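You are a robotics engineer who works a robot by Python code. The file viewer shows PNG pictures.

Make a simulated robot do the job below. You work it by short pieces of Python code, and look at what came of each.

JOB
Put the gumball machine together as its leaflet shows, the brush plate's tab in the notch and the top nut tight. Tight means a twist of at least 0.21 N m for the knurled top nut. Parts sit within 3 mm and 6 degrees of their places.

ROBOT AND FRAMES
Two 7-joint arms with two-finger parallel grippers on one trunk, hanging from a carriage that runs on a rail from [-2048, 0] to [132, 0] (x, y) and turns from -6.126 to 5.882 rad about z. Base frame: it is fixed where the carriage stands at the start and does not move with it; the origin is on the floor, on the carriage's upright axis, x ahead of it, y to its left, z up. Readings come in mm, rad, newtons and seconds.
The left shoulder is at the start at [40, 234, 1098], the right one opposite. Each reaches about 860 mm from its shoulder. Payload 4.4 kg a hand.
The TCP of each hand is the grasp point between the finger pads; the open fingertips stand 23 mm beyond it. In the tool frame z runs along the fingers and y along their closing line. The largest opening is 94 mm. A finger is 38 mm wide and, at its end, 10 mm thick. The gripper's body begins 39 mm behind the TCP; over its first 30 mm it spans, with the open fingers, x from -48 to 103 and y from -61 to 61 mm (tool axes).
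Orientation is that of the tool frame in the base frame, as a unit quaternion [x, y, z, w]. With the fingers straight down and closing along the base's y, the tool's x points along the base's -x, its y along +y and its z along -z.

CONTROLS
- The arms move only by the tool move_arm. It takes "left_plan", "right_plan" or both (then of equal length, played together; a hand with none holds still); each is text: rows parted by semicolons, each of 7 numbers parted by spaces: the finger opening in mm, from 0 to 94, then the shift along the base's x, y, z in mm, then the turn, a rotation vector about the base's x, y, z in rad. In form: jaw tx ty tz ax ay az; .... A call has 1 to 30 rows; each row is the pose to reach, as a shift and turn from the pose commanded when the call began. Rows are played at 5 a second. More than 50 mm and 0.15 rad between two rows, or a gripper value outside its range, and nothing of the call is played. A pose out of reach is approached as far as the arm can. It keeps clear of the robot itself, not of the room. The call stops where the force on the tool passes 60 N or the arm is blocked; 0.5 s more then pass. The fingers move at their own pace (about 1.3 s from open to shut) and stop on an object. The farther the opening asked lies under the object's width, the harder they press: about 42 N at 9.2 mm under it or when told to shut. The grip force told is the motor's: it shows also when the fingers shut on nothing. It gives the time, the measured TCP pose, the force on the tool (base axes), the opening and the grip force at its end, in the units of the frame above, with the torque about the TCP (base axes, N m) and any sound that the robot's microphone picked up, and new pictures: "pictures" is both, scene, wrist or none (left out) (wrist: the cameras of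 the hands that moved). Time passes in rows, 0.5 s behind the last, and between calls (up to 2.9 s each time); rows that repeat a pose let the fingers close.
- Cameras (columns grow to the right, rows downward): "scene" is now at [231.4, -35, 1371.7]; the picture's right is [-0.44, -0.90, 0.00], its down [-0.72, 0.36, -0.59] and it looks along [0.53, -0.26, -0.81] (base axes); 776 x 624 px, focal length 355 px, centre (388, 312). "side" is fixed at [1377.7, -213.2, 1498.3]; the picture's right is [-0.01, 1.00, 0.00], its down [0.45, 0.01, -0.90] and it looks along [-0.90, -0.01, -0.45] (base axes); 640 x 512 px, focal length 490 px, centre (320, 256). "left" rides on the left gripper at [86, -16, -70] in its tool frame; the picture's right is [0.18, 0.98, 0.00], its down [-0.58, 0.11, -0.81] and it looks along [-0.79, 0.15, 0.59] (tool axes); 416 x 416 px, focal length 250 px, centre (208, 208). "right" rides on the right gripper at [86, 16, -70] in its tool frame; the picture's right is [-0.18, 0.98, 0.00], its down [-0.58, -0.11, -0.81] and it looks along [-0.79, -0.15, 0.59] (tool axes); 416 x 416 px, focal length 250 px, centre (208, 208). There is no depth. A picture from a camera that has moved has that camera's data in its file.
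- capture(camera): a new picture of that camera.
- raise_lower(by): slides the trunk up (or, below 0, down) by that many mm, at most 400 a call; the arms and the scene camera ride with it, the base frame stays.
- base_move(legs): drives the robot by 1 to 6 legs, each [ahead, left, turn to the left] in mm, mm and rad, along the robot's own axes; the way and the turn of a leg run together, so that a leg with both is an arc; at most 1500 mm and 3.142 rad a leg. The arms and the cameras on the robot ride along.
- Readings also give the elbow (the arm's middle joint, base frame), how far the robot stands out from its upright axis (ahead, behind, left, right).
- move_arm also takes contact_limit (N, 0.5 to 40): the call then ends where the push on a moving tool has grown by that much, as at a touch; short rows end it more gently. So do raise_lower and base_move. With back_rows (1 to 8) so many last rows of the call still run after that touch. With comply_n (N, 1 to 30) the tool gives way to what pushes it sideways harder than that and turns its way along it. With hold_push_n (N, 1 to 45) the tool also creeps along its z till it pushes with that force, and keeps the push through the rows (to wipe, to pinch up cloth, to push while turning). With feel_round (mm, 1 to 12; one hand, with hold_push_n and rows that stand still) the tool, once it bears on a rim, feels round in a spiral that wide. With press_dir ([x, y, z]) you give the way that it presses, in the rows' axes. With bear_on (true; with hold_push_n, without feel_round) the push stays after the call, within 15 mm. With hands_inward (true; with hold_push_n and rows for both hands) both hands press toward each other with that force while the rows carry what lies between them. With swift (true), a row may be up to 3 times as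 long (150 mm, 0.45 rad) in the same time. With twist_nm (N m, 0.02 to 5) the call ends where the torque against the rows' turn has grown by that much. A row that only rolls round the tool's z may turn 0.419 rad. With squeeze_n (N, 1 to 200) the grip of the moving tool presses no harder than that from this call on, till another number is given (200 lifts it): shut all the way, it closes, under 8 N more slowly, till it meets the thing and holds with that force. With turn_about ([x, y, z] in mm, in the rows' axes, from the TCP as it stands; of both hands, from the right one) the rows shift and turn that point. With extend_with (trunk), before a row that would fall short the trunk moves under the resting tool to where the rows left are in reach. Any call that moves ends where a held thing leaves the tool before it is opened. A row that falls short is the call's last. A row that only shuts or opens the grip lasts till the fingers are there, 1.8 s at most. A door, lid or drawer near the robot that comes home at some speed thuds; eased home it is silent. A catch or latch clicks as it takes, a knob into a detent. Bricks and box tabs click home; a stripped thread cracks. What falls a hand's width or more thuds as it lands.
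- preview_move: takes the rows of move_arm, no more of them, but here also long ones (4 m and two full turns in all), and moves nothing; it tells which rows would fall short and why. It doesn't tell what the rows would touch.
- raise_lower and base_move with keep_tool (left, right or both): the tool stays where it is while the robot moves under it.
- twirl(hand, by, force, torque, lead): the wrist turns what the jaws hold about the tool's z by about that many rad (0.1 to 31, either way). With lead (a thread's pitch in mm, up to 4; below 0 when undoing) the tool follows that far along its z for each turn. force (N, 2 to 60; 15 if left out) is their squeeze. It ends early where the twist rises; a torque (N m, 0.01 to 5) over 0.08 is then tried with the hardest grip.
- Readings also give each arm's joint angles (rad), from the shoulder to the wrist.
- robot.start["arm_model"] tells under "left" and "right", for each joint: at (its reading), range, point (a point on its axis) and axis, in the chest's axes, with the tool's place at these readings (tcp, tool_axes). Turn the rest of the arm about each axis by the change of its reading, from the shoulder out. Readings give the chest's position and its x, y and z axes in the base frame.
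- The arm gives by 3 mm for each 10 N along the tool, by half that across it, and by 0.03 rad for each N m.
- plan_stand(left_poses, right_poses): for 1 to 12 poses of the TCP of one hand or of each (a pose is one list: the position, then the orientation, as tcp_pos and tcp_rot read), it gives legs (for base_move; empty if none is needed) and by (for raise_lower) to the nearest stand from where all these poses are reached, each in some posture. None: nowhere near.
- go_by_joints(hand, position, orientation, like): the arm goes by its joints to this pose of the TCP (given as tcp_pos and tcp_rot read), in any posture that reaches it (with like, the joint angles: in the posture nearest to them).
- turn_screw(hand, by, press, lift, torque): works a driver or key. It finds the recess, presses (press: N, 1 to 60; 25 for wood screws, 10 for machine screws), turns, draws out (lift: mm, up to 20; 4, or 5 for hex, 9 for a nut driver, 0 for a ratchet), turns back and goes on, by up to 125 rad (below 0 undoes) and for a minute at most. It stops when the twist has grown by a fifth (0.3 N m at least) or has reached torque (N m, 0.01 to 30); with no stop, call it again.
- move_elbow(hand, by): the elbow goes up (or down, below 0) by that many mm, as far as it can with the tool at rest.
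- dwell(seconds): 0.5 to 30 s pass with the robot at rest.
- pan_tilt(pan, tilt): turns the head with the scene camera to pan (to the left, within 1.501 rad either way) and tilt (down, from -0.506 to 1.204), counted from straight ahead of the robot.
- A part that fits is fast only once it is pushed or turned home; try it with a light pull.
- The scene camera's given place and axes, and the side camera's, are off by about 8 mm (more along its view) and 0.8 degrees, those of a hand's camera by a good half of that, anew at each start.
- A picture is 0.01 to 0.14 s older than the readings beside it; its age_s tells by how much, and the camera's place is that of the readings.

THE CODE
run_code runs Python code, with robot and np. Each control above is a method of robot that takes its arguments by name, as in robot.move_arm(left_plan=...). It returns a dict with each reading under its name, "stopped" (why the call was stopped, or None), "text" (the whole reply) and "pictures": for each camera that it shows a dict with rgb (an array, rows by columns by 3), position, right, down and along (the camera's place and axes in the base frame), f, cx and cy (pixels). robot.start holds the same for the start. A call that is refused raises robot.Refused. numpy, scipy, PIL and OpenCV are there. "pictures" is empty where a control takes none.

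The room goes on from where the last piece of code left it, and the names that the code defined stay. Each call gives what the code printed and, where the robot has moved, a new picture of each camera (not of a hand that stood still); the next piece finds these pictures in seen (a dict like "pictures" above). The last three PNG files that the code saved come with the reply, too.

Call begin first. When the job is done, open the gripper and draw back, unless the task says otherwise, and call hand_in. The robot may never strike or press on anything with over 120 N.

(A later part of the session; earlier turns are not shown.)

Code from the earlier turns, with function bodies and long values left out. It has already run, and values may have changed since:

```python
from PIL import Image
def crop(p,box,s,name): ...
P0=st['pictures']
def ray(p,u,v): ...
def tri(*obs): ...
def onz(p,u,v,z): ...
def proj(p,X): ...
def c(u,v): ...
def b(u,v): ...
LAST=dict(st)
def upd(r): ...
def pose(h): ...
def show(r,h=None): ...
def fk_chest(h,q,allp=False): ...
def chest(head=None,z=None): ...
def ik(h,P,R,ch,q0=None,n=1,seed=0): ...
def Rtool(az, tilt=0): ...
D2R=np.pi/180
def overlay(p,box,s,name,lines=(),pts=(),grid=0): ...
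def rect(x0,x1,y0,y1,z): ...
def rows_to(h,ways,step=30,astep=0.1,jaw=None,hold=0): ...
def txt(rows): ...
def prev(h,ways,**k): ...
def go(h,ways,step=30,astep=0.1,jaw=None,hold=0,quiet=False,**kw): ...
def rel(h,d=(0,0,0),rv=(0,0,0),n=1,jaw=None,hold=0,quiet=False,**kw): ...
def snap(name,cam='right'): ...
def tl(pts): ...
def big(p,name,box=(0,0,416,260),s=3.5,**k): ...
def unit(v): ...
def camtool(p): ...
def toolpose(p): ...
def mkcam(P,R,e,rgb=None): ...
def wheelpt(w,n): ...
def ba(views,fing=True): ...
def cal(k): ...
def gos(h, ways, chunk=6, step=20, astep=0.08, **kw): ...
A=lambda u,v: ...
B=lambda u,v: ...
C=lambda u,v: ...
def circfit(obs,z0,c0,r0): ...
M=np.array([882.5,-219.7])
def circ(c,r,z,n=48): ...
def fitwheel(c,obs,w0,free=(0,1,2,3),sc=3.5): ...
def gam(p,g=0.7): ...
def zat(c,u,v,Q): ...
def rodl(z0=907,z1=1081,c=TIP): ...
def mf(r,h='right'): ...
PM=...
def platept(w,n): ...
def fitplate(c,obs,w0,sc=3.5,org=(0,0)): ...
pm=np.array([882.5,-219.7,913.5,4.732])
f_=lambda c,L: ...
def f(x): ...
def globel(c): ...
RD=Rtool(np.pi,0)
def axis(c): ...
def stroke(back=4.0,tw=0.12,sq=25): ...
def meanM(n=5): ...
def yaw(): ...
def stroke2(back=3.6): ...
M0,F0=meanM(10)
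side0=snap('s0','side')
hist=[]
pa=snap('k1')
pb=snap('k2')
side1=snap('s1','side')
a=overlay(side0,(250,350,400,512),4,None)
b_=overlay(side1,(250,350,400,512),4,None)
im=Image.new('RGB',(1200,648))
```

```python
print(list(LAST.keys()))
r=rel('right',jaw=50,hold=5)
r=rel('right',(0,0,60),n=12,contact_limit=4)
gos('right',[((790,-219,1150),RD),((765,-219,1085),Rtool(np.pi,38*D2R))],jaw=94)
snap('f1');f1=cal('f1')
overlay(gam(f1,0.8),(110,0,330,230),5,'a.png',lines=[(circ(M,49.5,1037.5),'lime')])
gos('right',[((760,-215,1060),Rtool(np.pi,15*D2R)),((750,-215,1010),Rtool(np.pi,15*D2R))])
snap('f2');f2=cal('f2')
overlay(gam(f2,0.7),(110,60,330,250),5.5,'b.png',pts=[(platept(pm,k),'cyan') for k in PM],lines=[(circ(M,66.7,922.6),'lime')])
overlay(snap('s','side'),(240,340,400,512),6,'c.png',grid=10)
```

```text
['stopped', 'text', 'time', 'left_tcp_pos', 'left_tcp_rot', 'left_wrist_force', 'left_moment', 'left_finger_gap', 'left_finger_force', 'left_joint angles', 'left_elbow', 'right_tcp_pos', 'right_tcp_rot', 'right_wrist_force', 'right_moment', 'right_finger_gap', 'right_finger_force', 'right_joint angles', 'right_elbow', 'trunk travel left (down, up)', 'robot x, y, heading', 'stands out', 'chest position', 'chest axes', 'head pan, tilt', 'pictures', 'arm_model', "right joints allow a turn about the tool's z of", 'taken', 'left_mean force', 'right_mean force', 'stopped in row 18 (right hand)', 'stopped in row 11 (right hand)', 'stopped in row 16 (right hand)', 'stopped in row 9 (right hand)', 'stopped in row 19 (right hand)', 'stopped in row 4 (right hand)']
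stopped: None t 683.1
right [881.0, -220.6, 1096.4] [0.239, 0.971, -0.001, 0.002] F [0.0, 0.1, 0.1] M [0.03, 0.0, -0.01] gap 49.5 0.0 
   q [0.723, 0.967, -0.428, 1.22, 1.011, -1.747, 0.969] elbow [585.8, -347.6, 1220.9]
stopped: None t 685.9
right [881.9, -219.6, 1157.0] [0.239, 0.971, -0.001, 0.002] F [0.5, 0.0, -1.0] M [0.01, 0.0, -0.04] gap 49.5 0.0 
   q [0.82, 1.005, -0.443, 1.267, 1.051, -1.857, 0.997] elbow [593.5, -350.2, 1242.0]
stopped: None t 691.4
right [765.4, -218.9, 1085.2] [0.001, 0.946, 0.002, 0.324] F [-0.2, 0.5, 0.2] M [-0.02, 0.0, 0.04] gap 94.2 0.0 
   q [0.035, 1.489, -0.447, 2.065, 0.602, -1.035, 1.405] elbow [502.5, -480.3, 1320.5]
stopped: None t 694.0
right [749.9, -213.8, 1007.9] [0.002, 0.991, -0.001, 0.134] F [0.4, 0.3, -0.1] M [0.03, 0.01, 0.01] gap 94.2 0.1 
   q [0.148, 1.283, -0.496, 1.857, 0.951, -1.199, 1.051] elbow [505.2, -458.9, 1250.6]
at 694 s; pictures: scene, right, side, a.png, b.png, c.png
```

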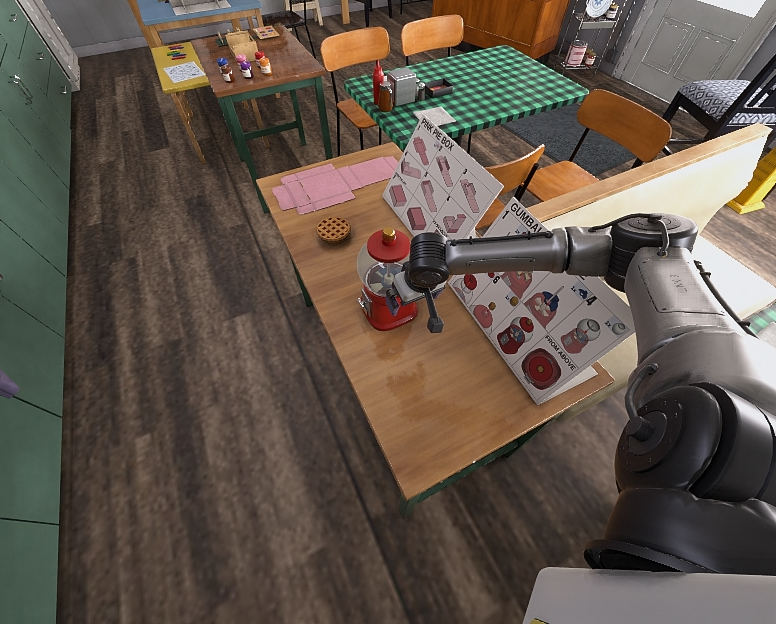

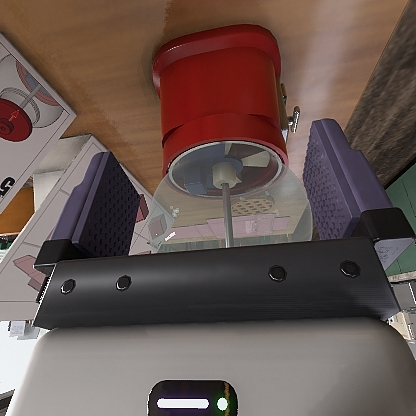

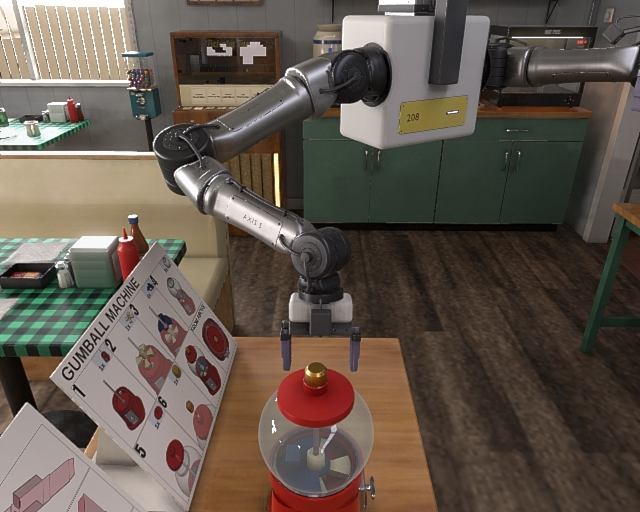

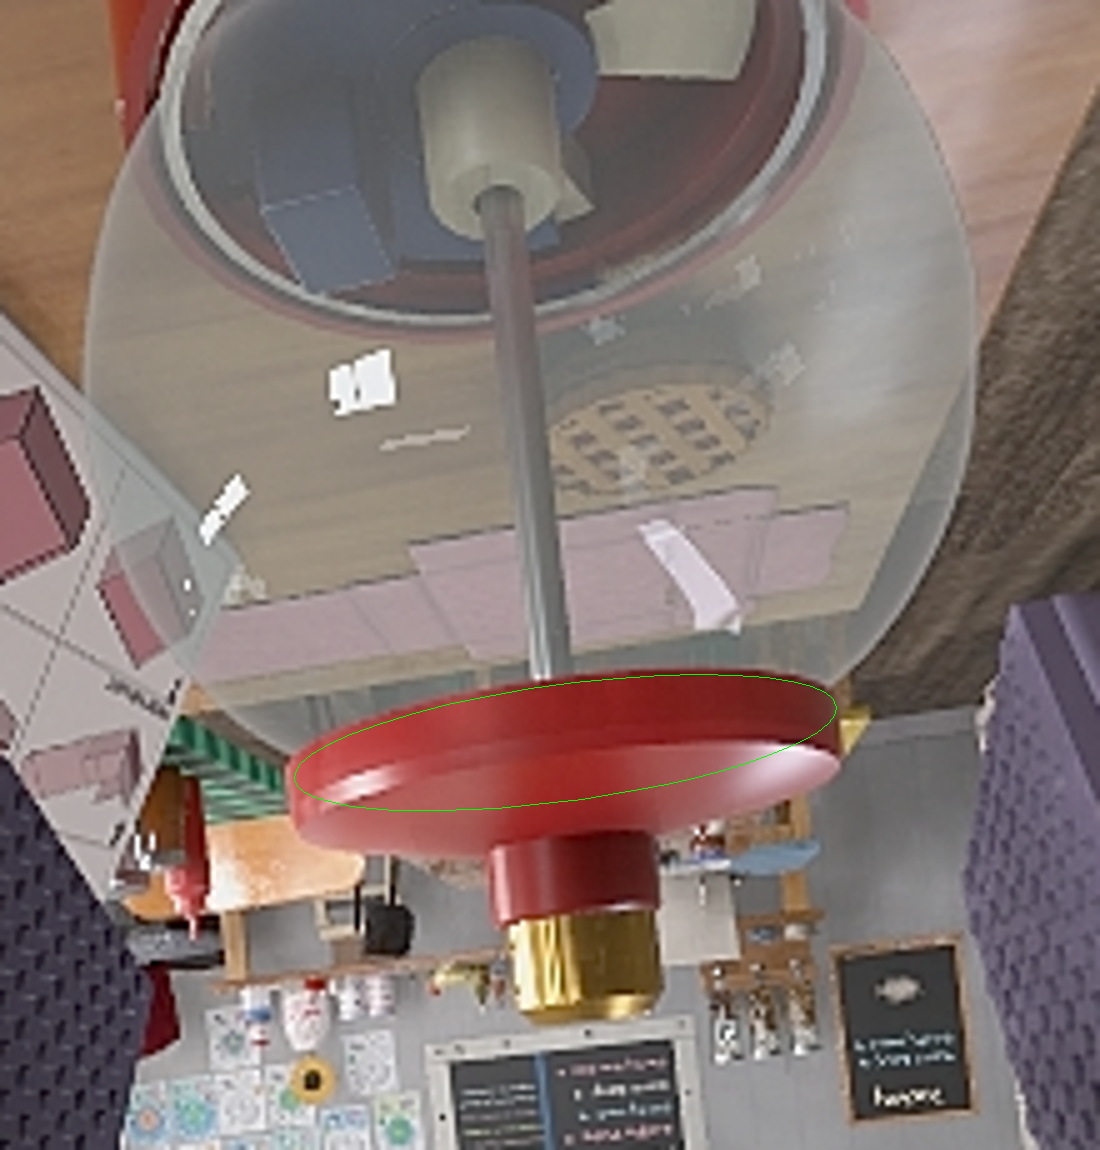

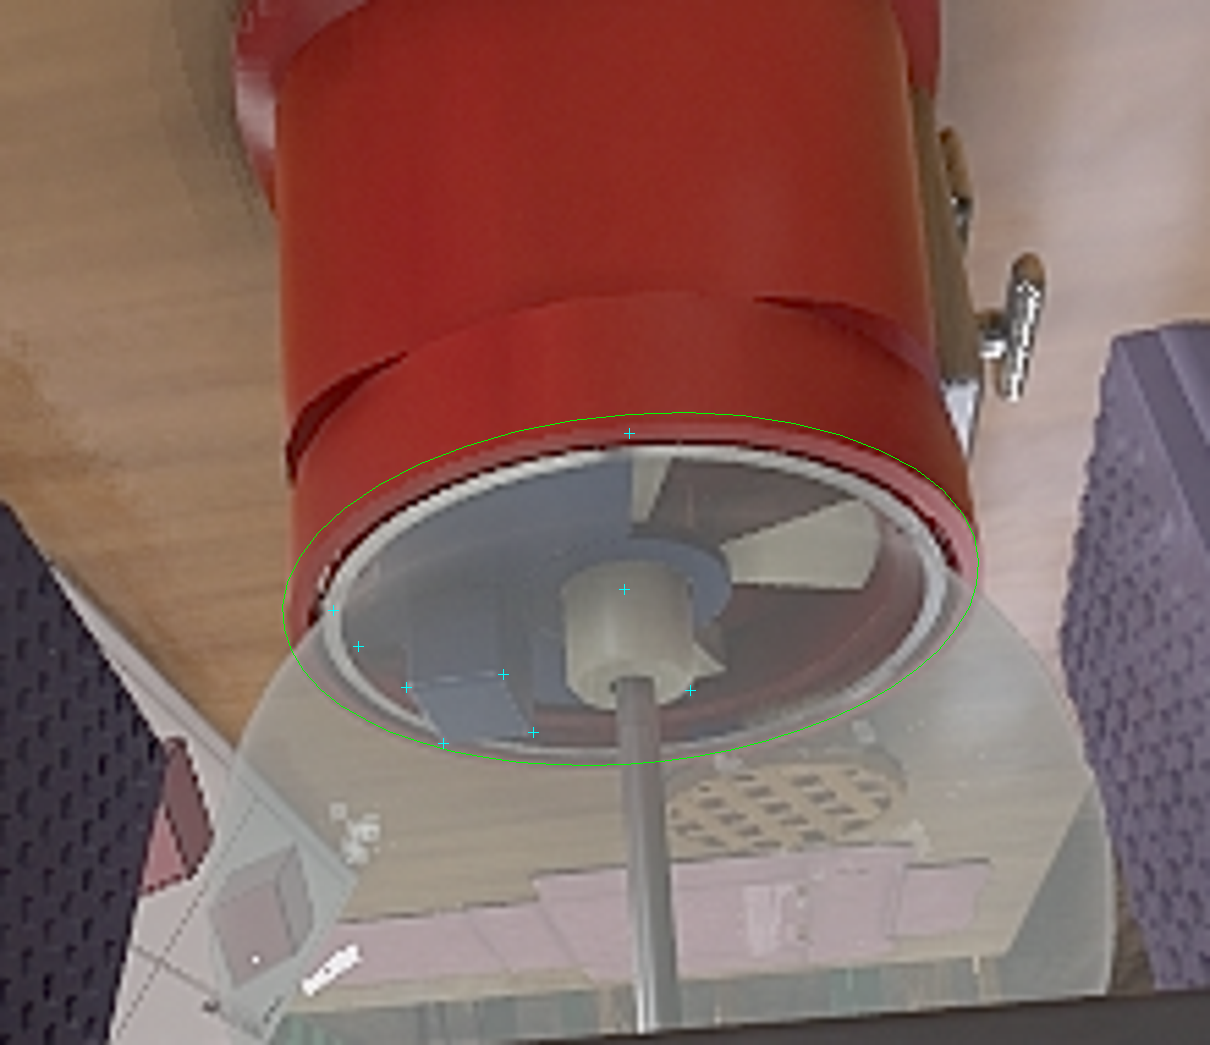

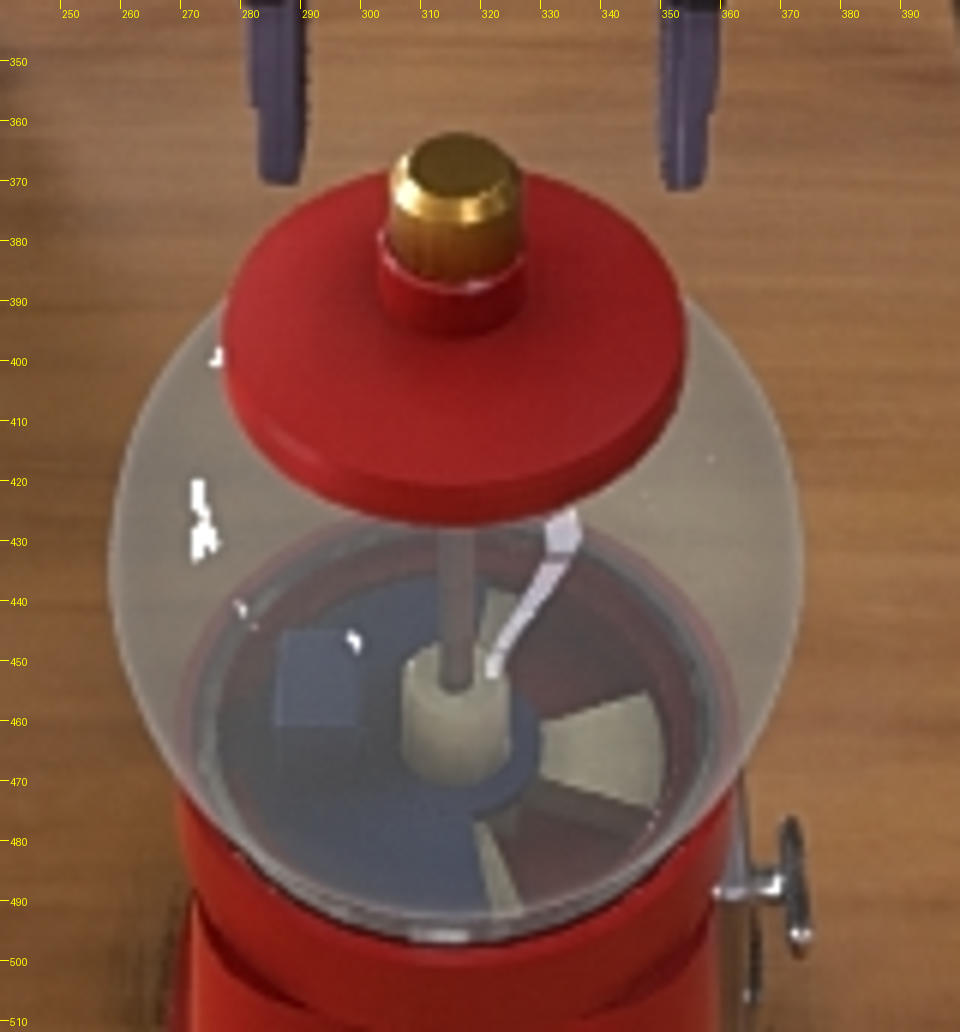

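```python
gos('right',[((690,-200,1060),RD),((600,-150,1200),None)])
upd(robot.dwell(seconds=3))
sf=snap('sf','side')
a=overlay(P0['side'],(0,230,440,512),1.6,None);b_=overlay(sf,(0,230,440,512),1.6,None)
im=Image.new('RGB',(a.width*2,a.height));im.paste(a,(0,0));im.paste(b_,(a.width,0));im.save('a.png')
```

```text
stopped: None t 698.2
right [599.4, -148.0, 1199.0] [-0.001, 1.0, -0.001, 0.001] F [-0.4, -0.5, 0.2] M [0.01, 0.03, 0.0] gap 94.2 0.1 
   q [0.41, 1.393, -0.339, 2.389, 1.513, -1.744, 1.428] elbow [522.0, -460.3, 1305.0]
at 701 s; pictures: scene, right, side, a.png
```

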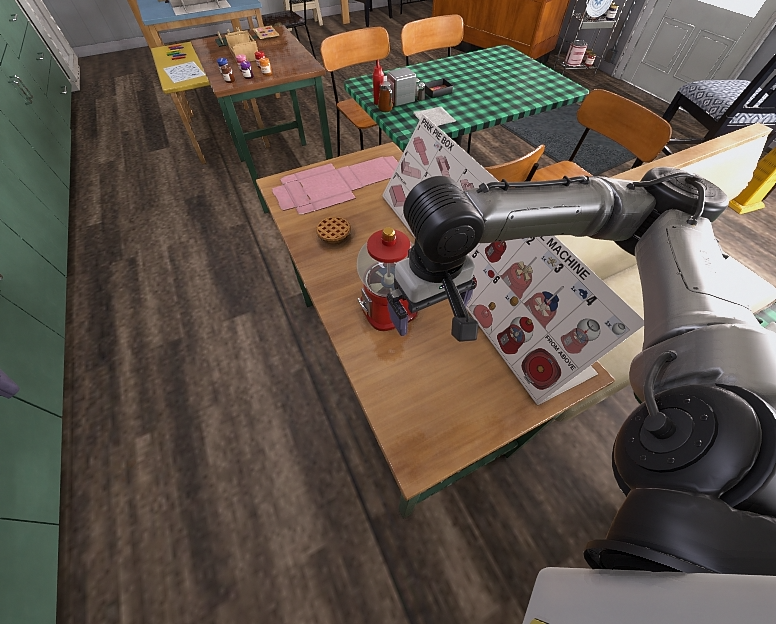

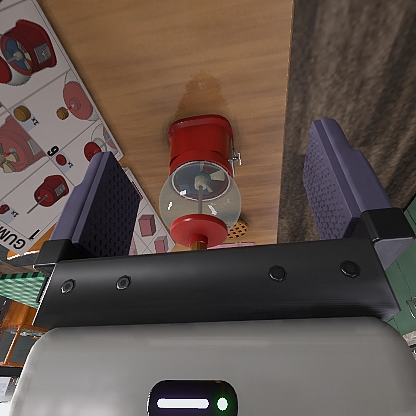

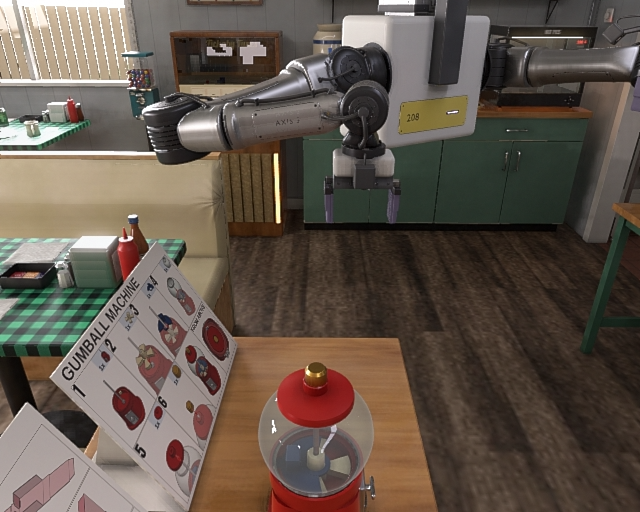

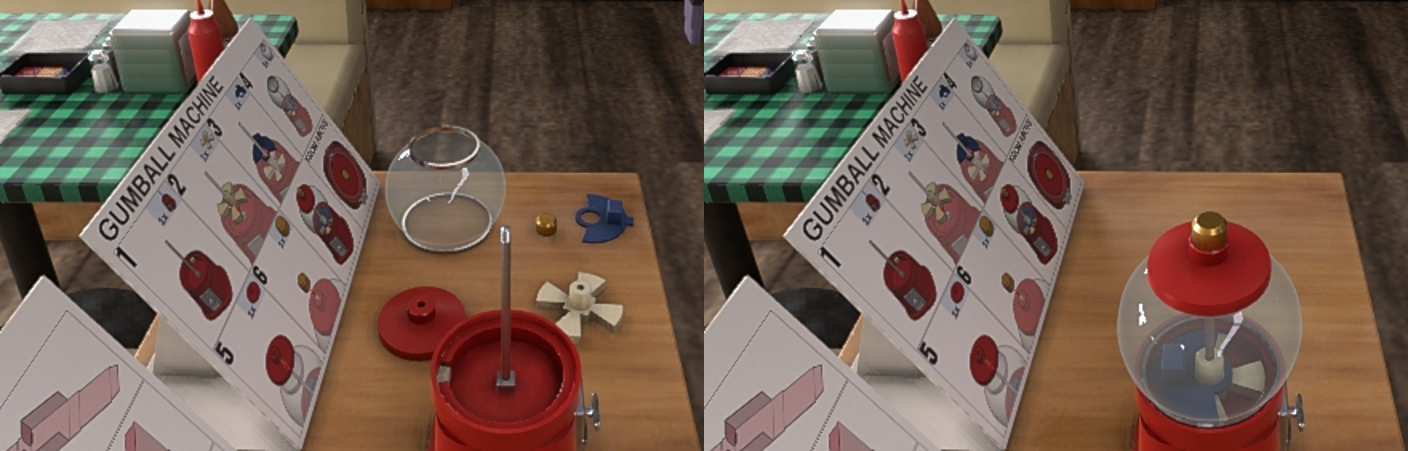

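Request:
hand_in()

```text
Handed in.
```

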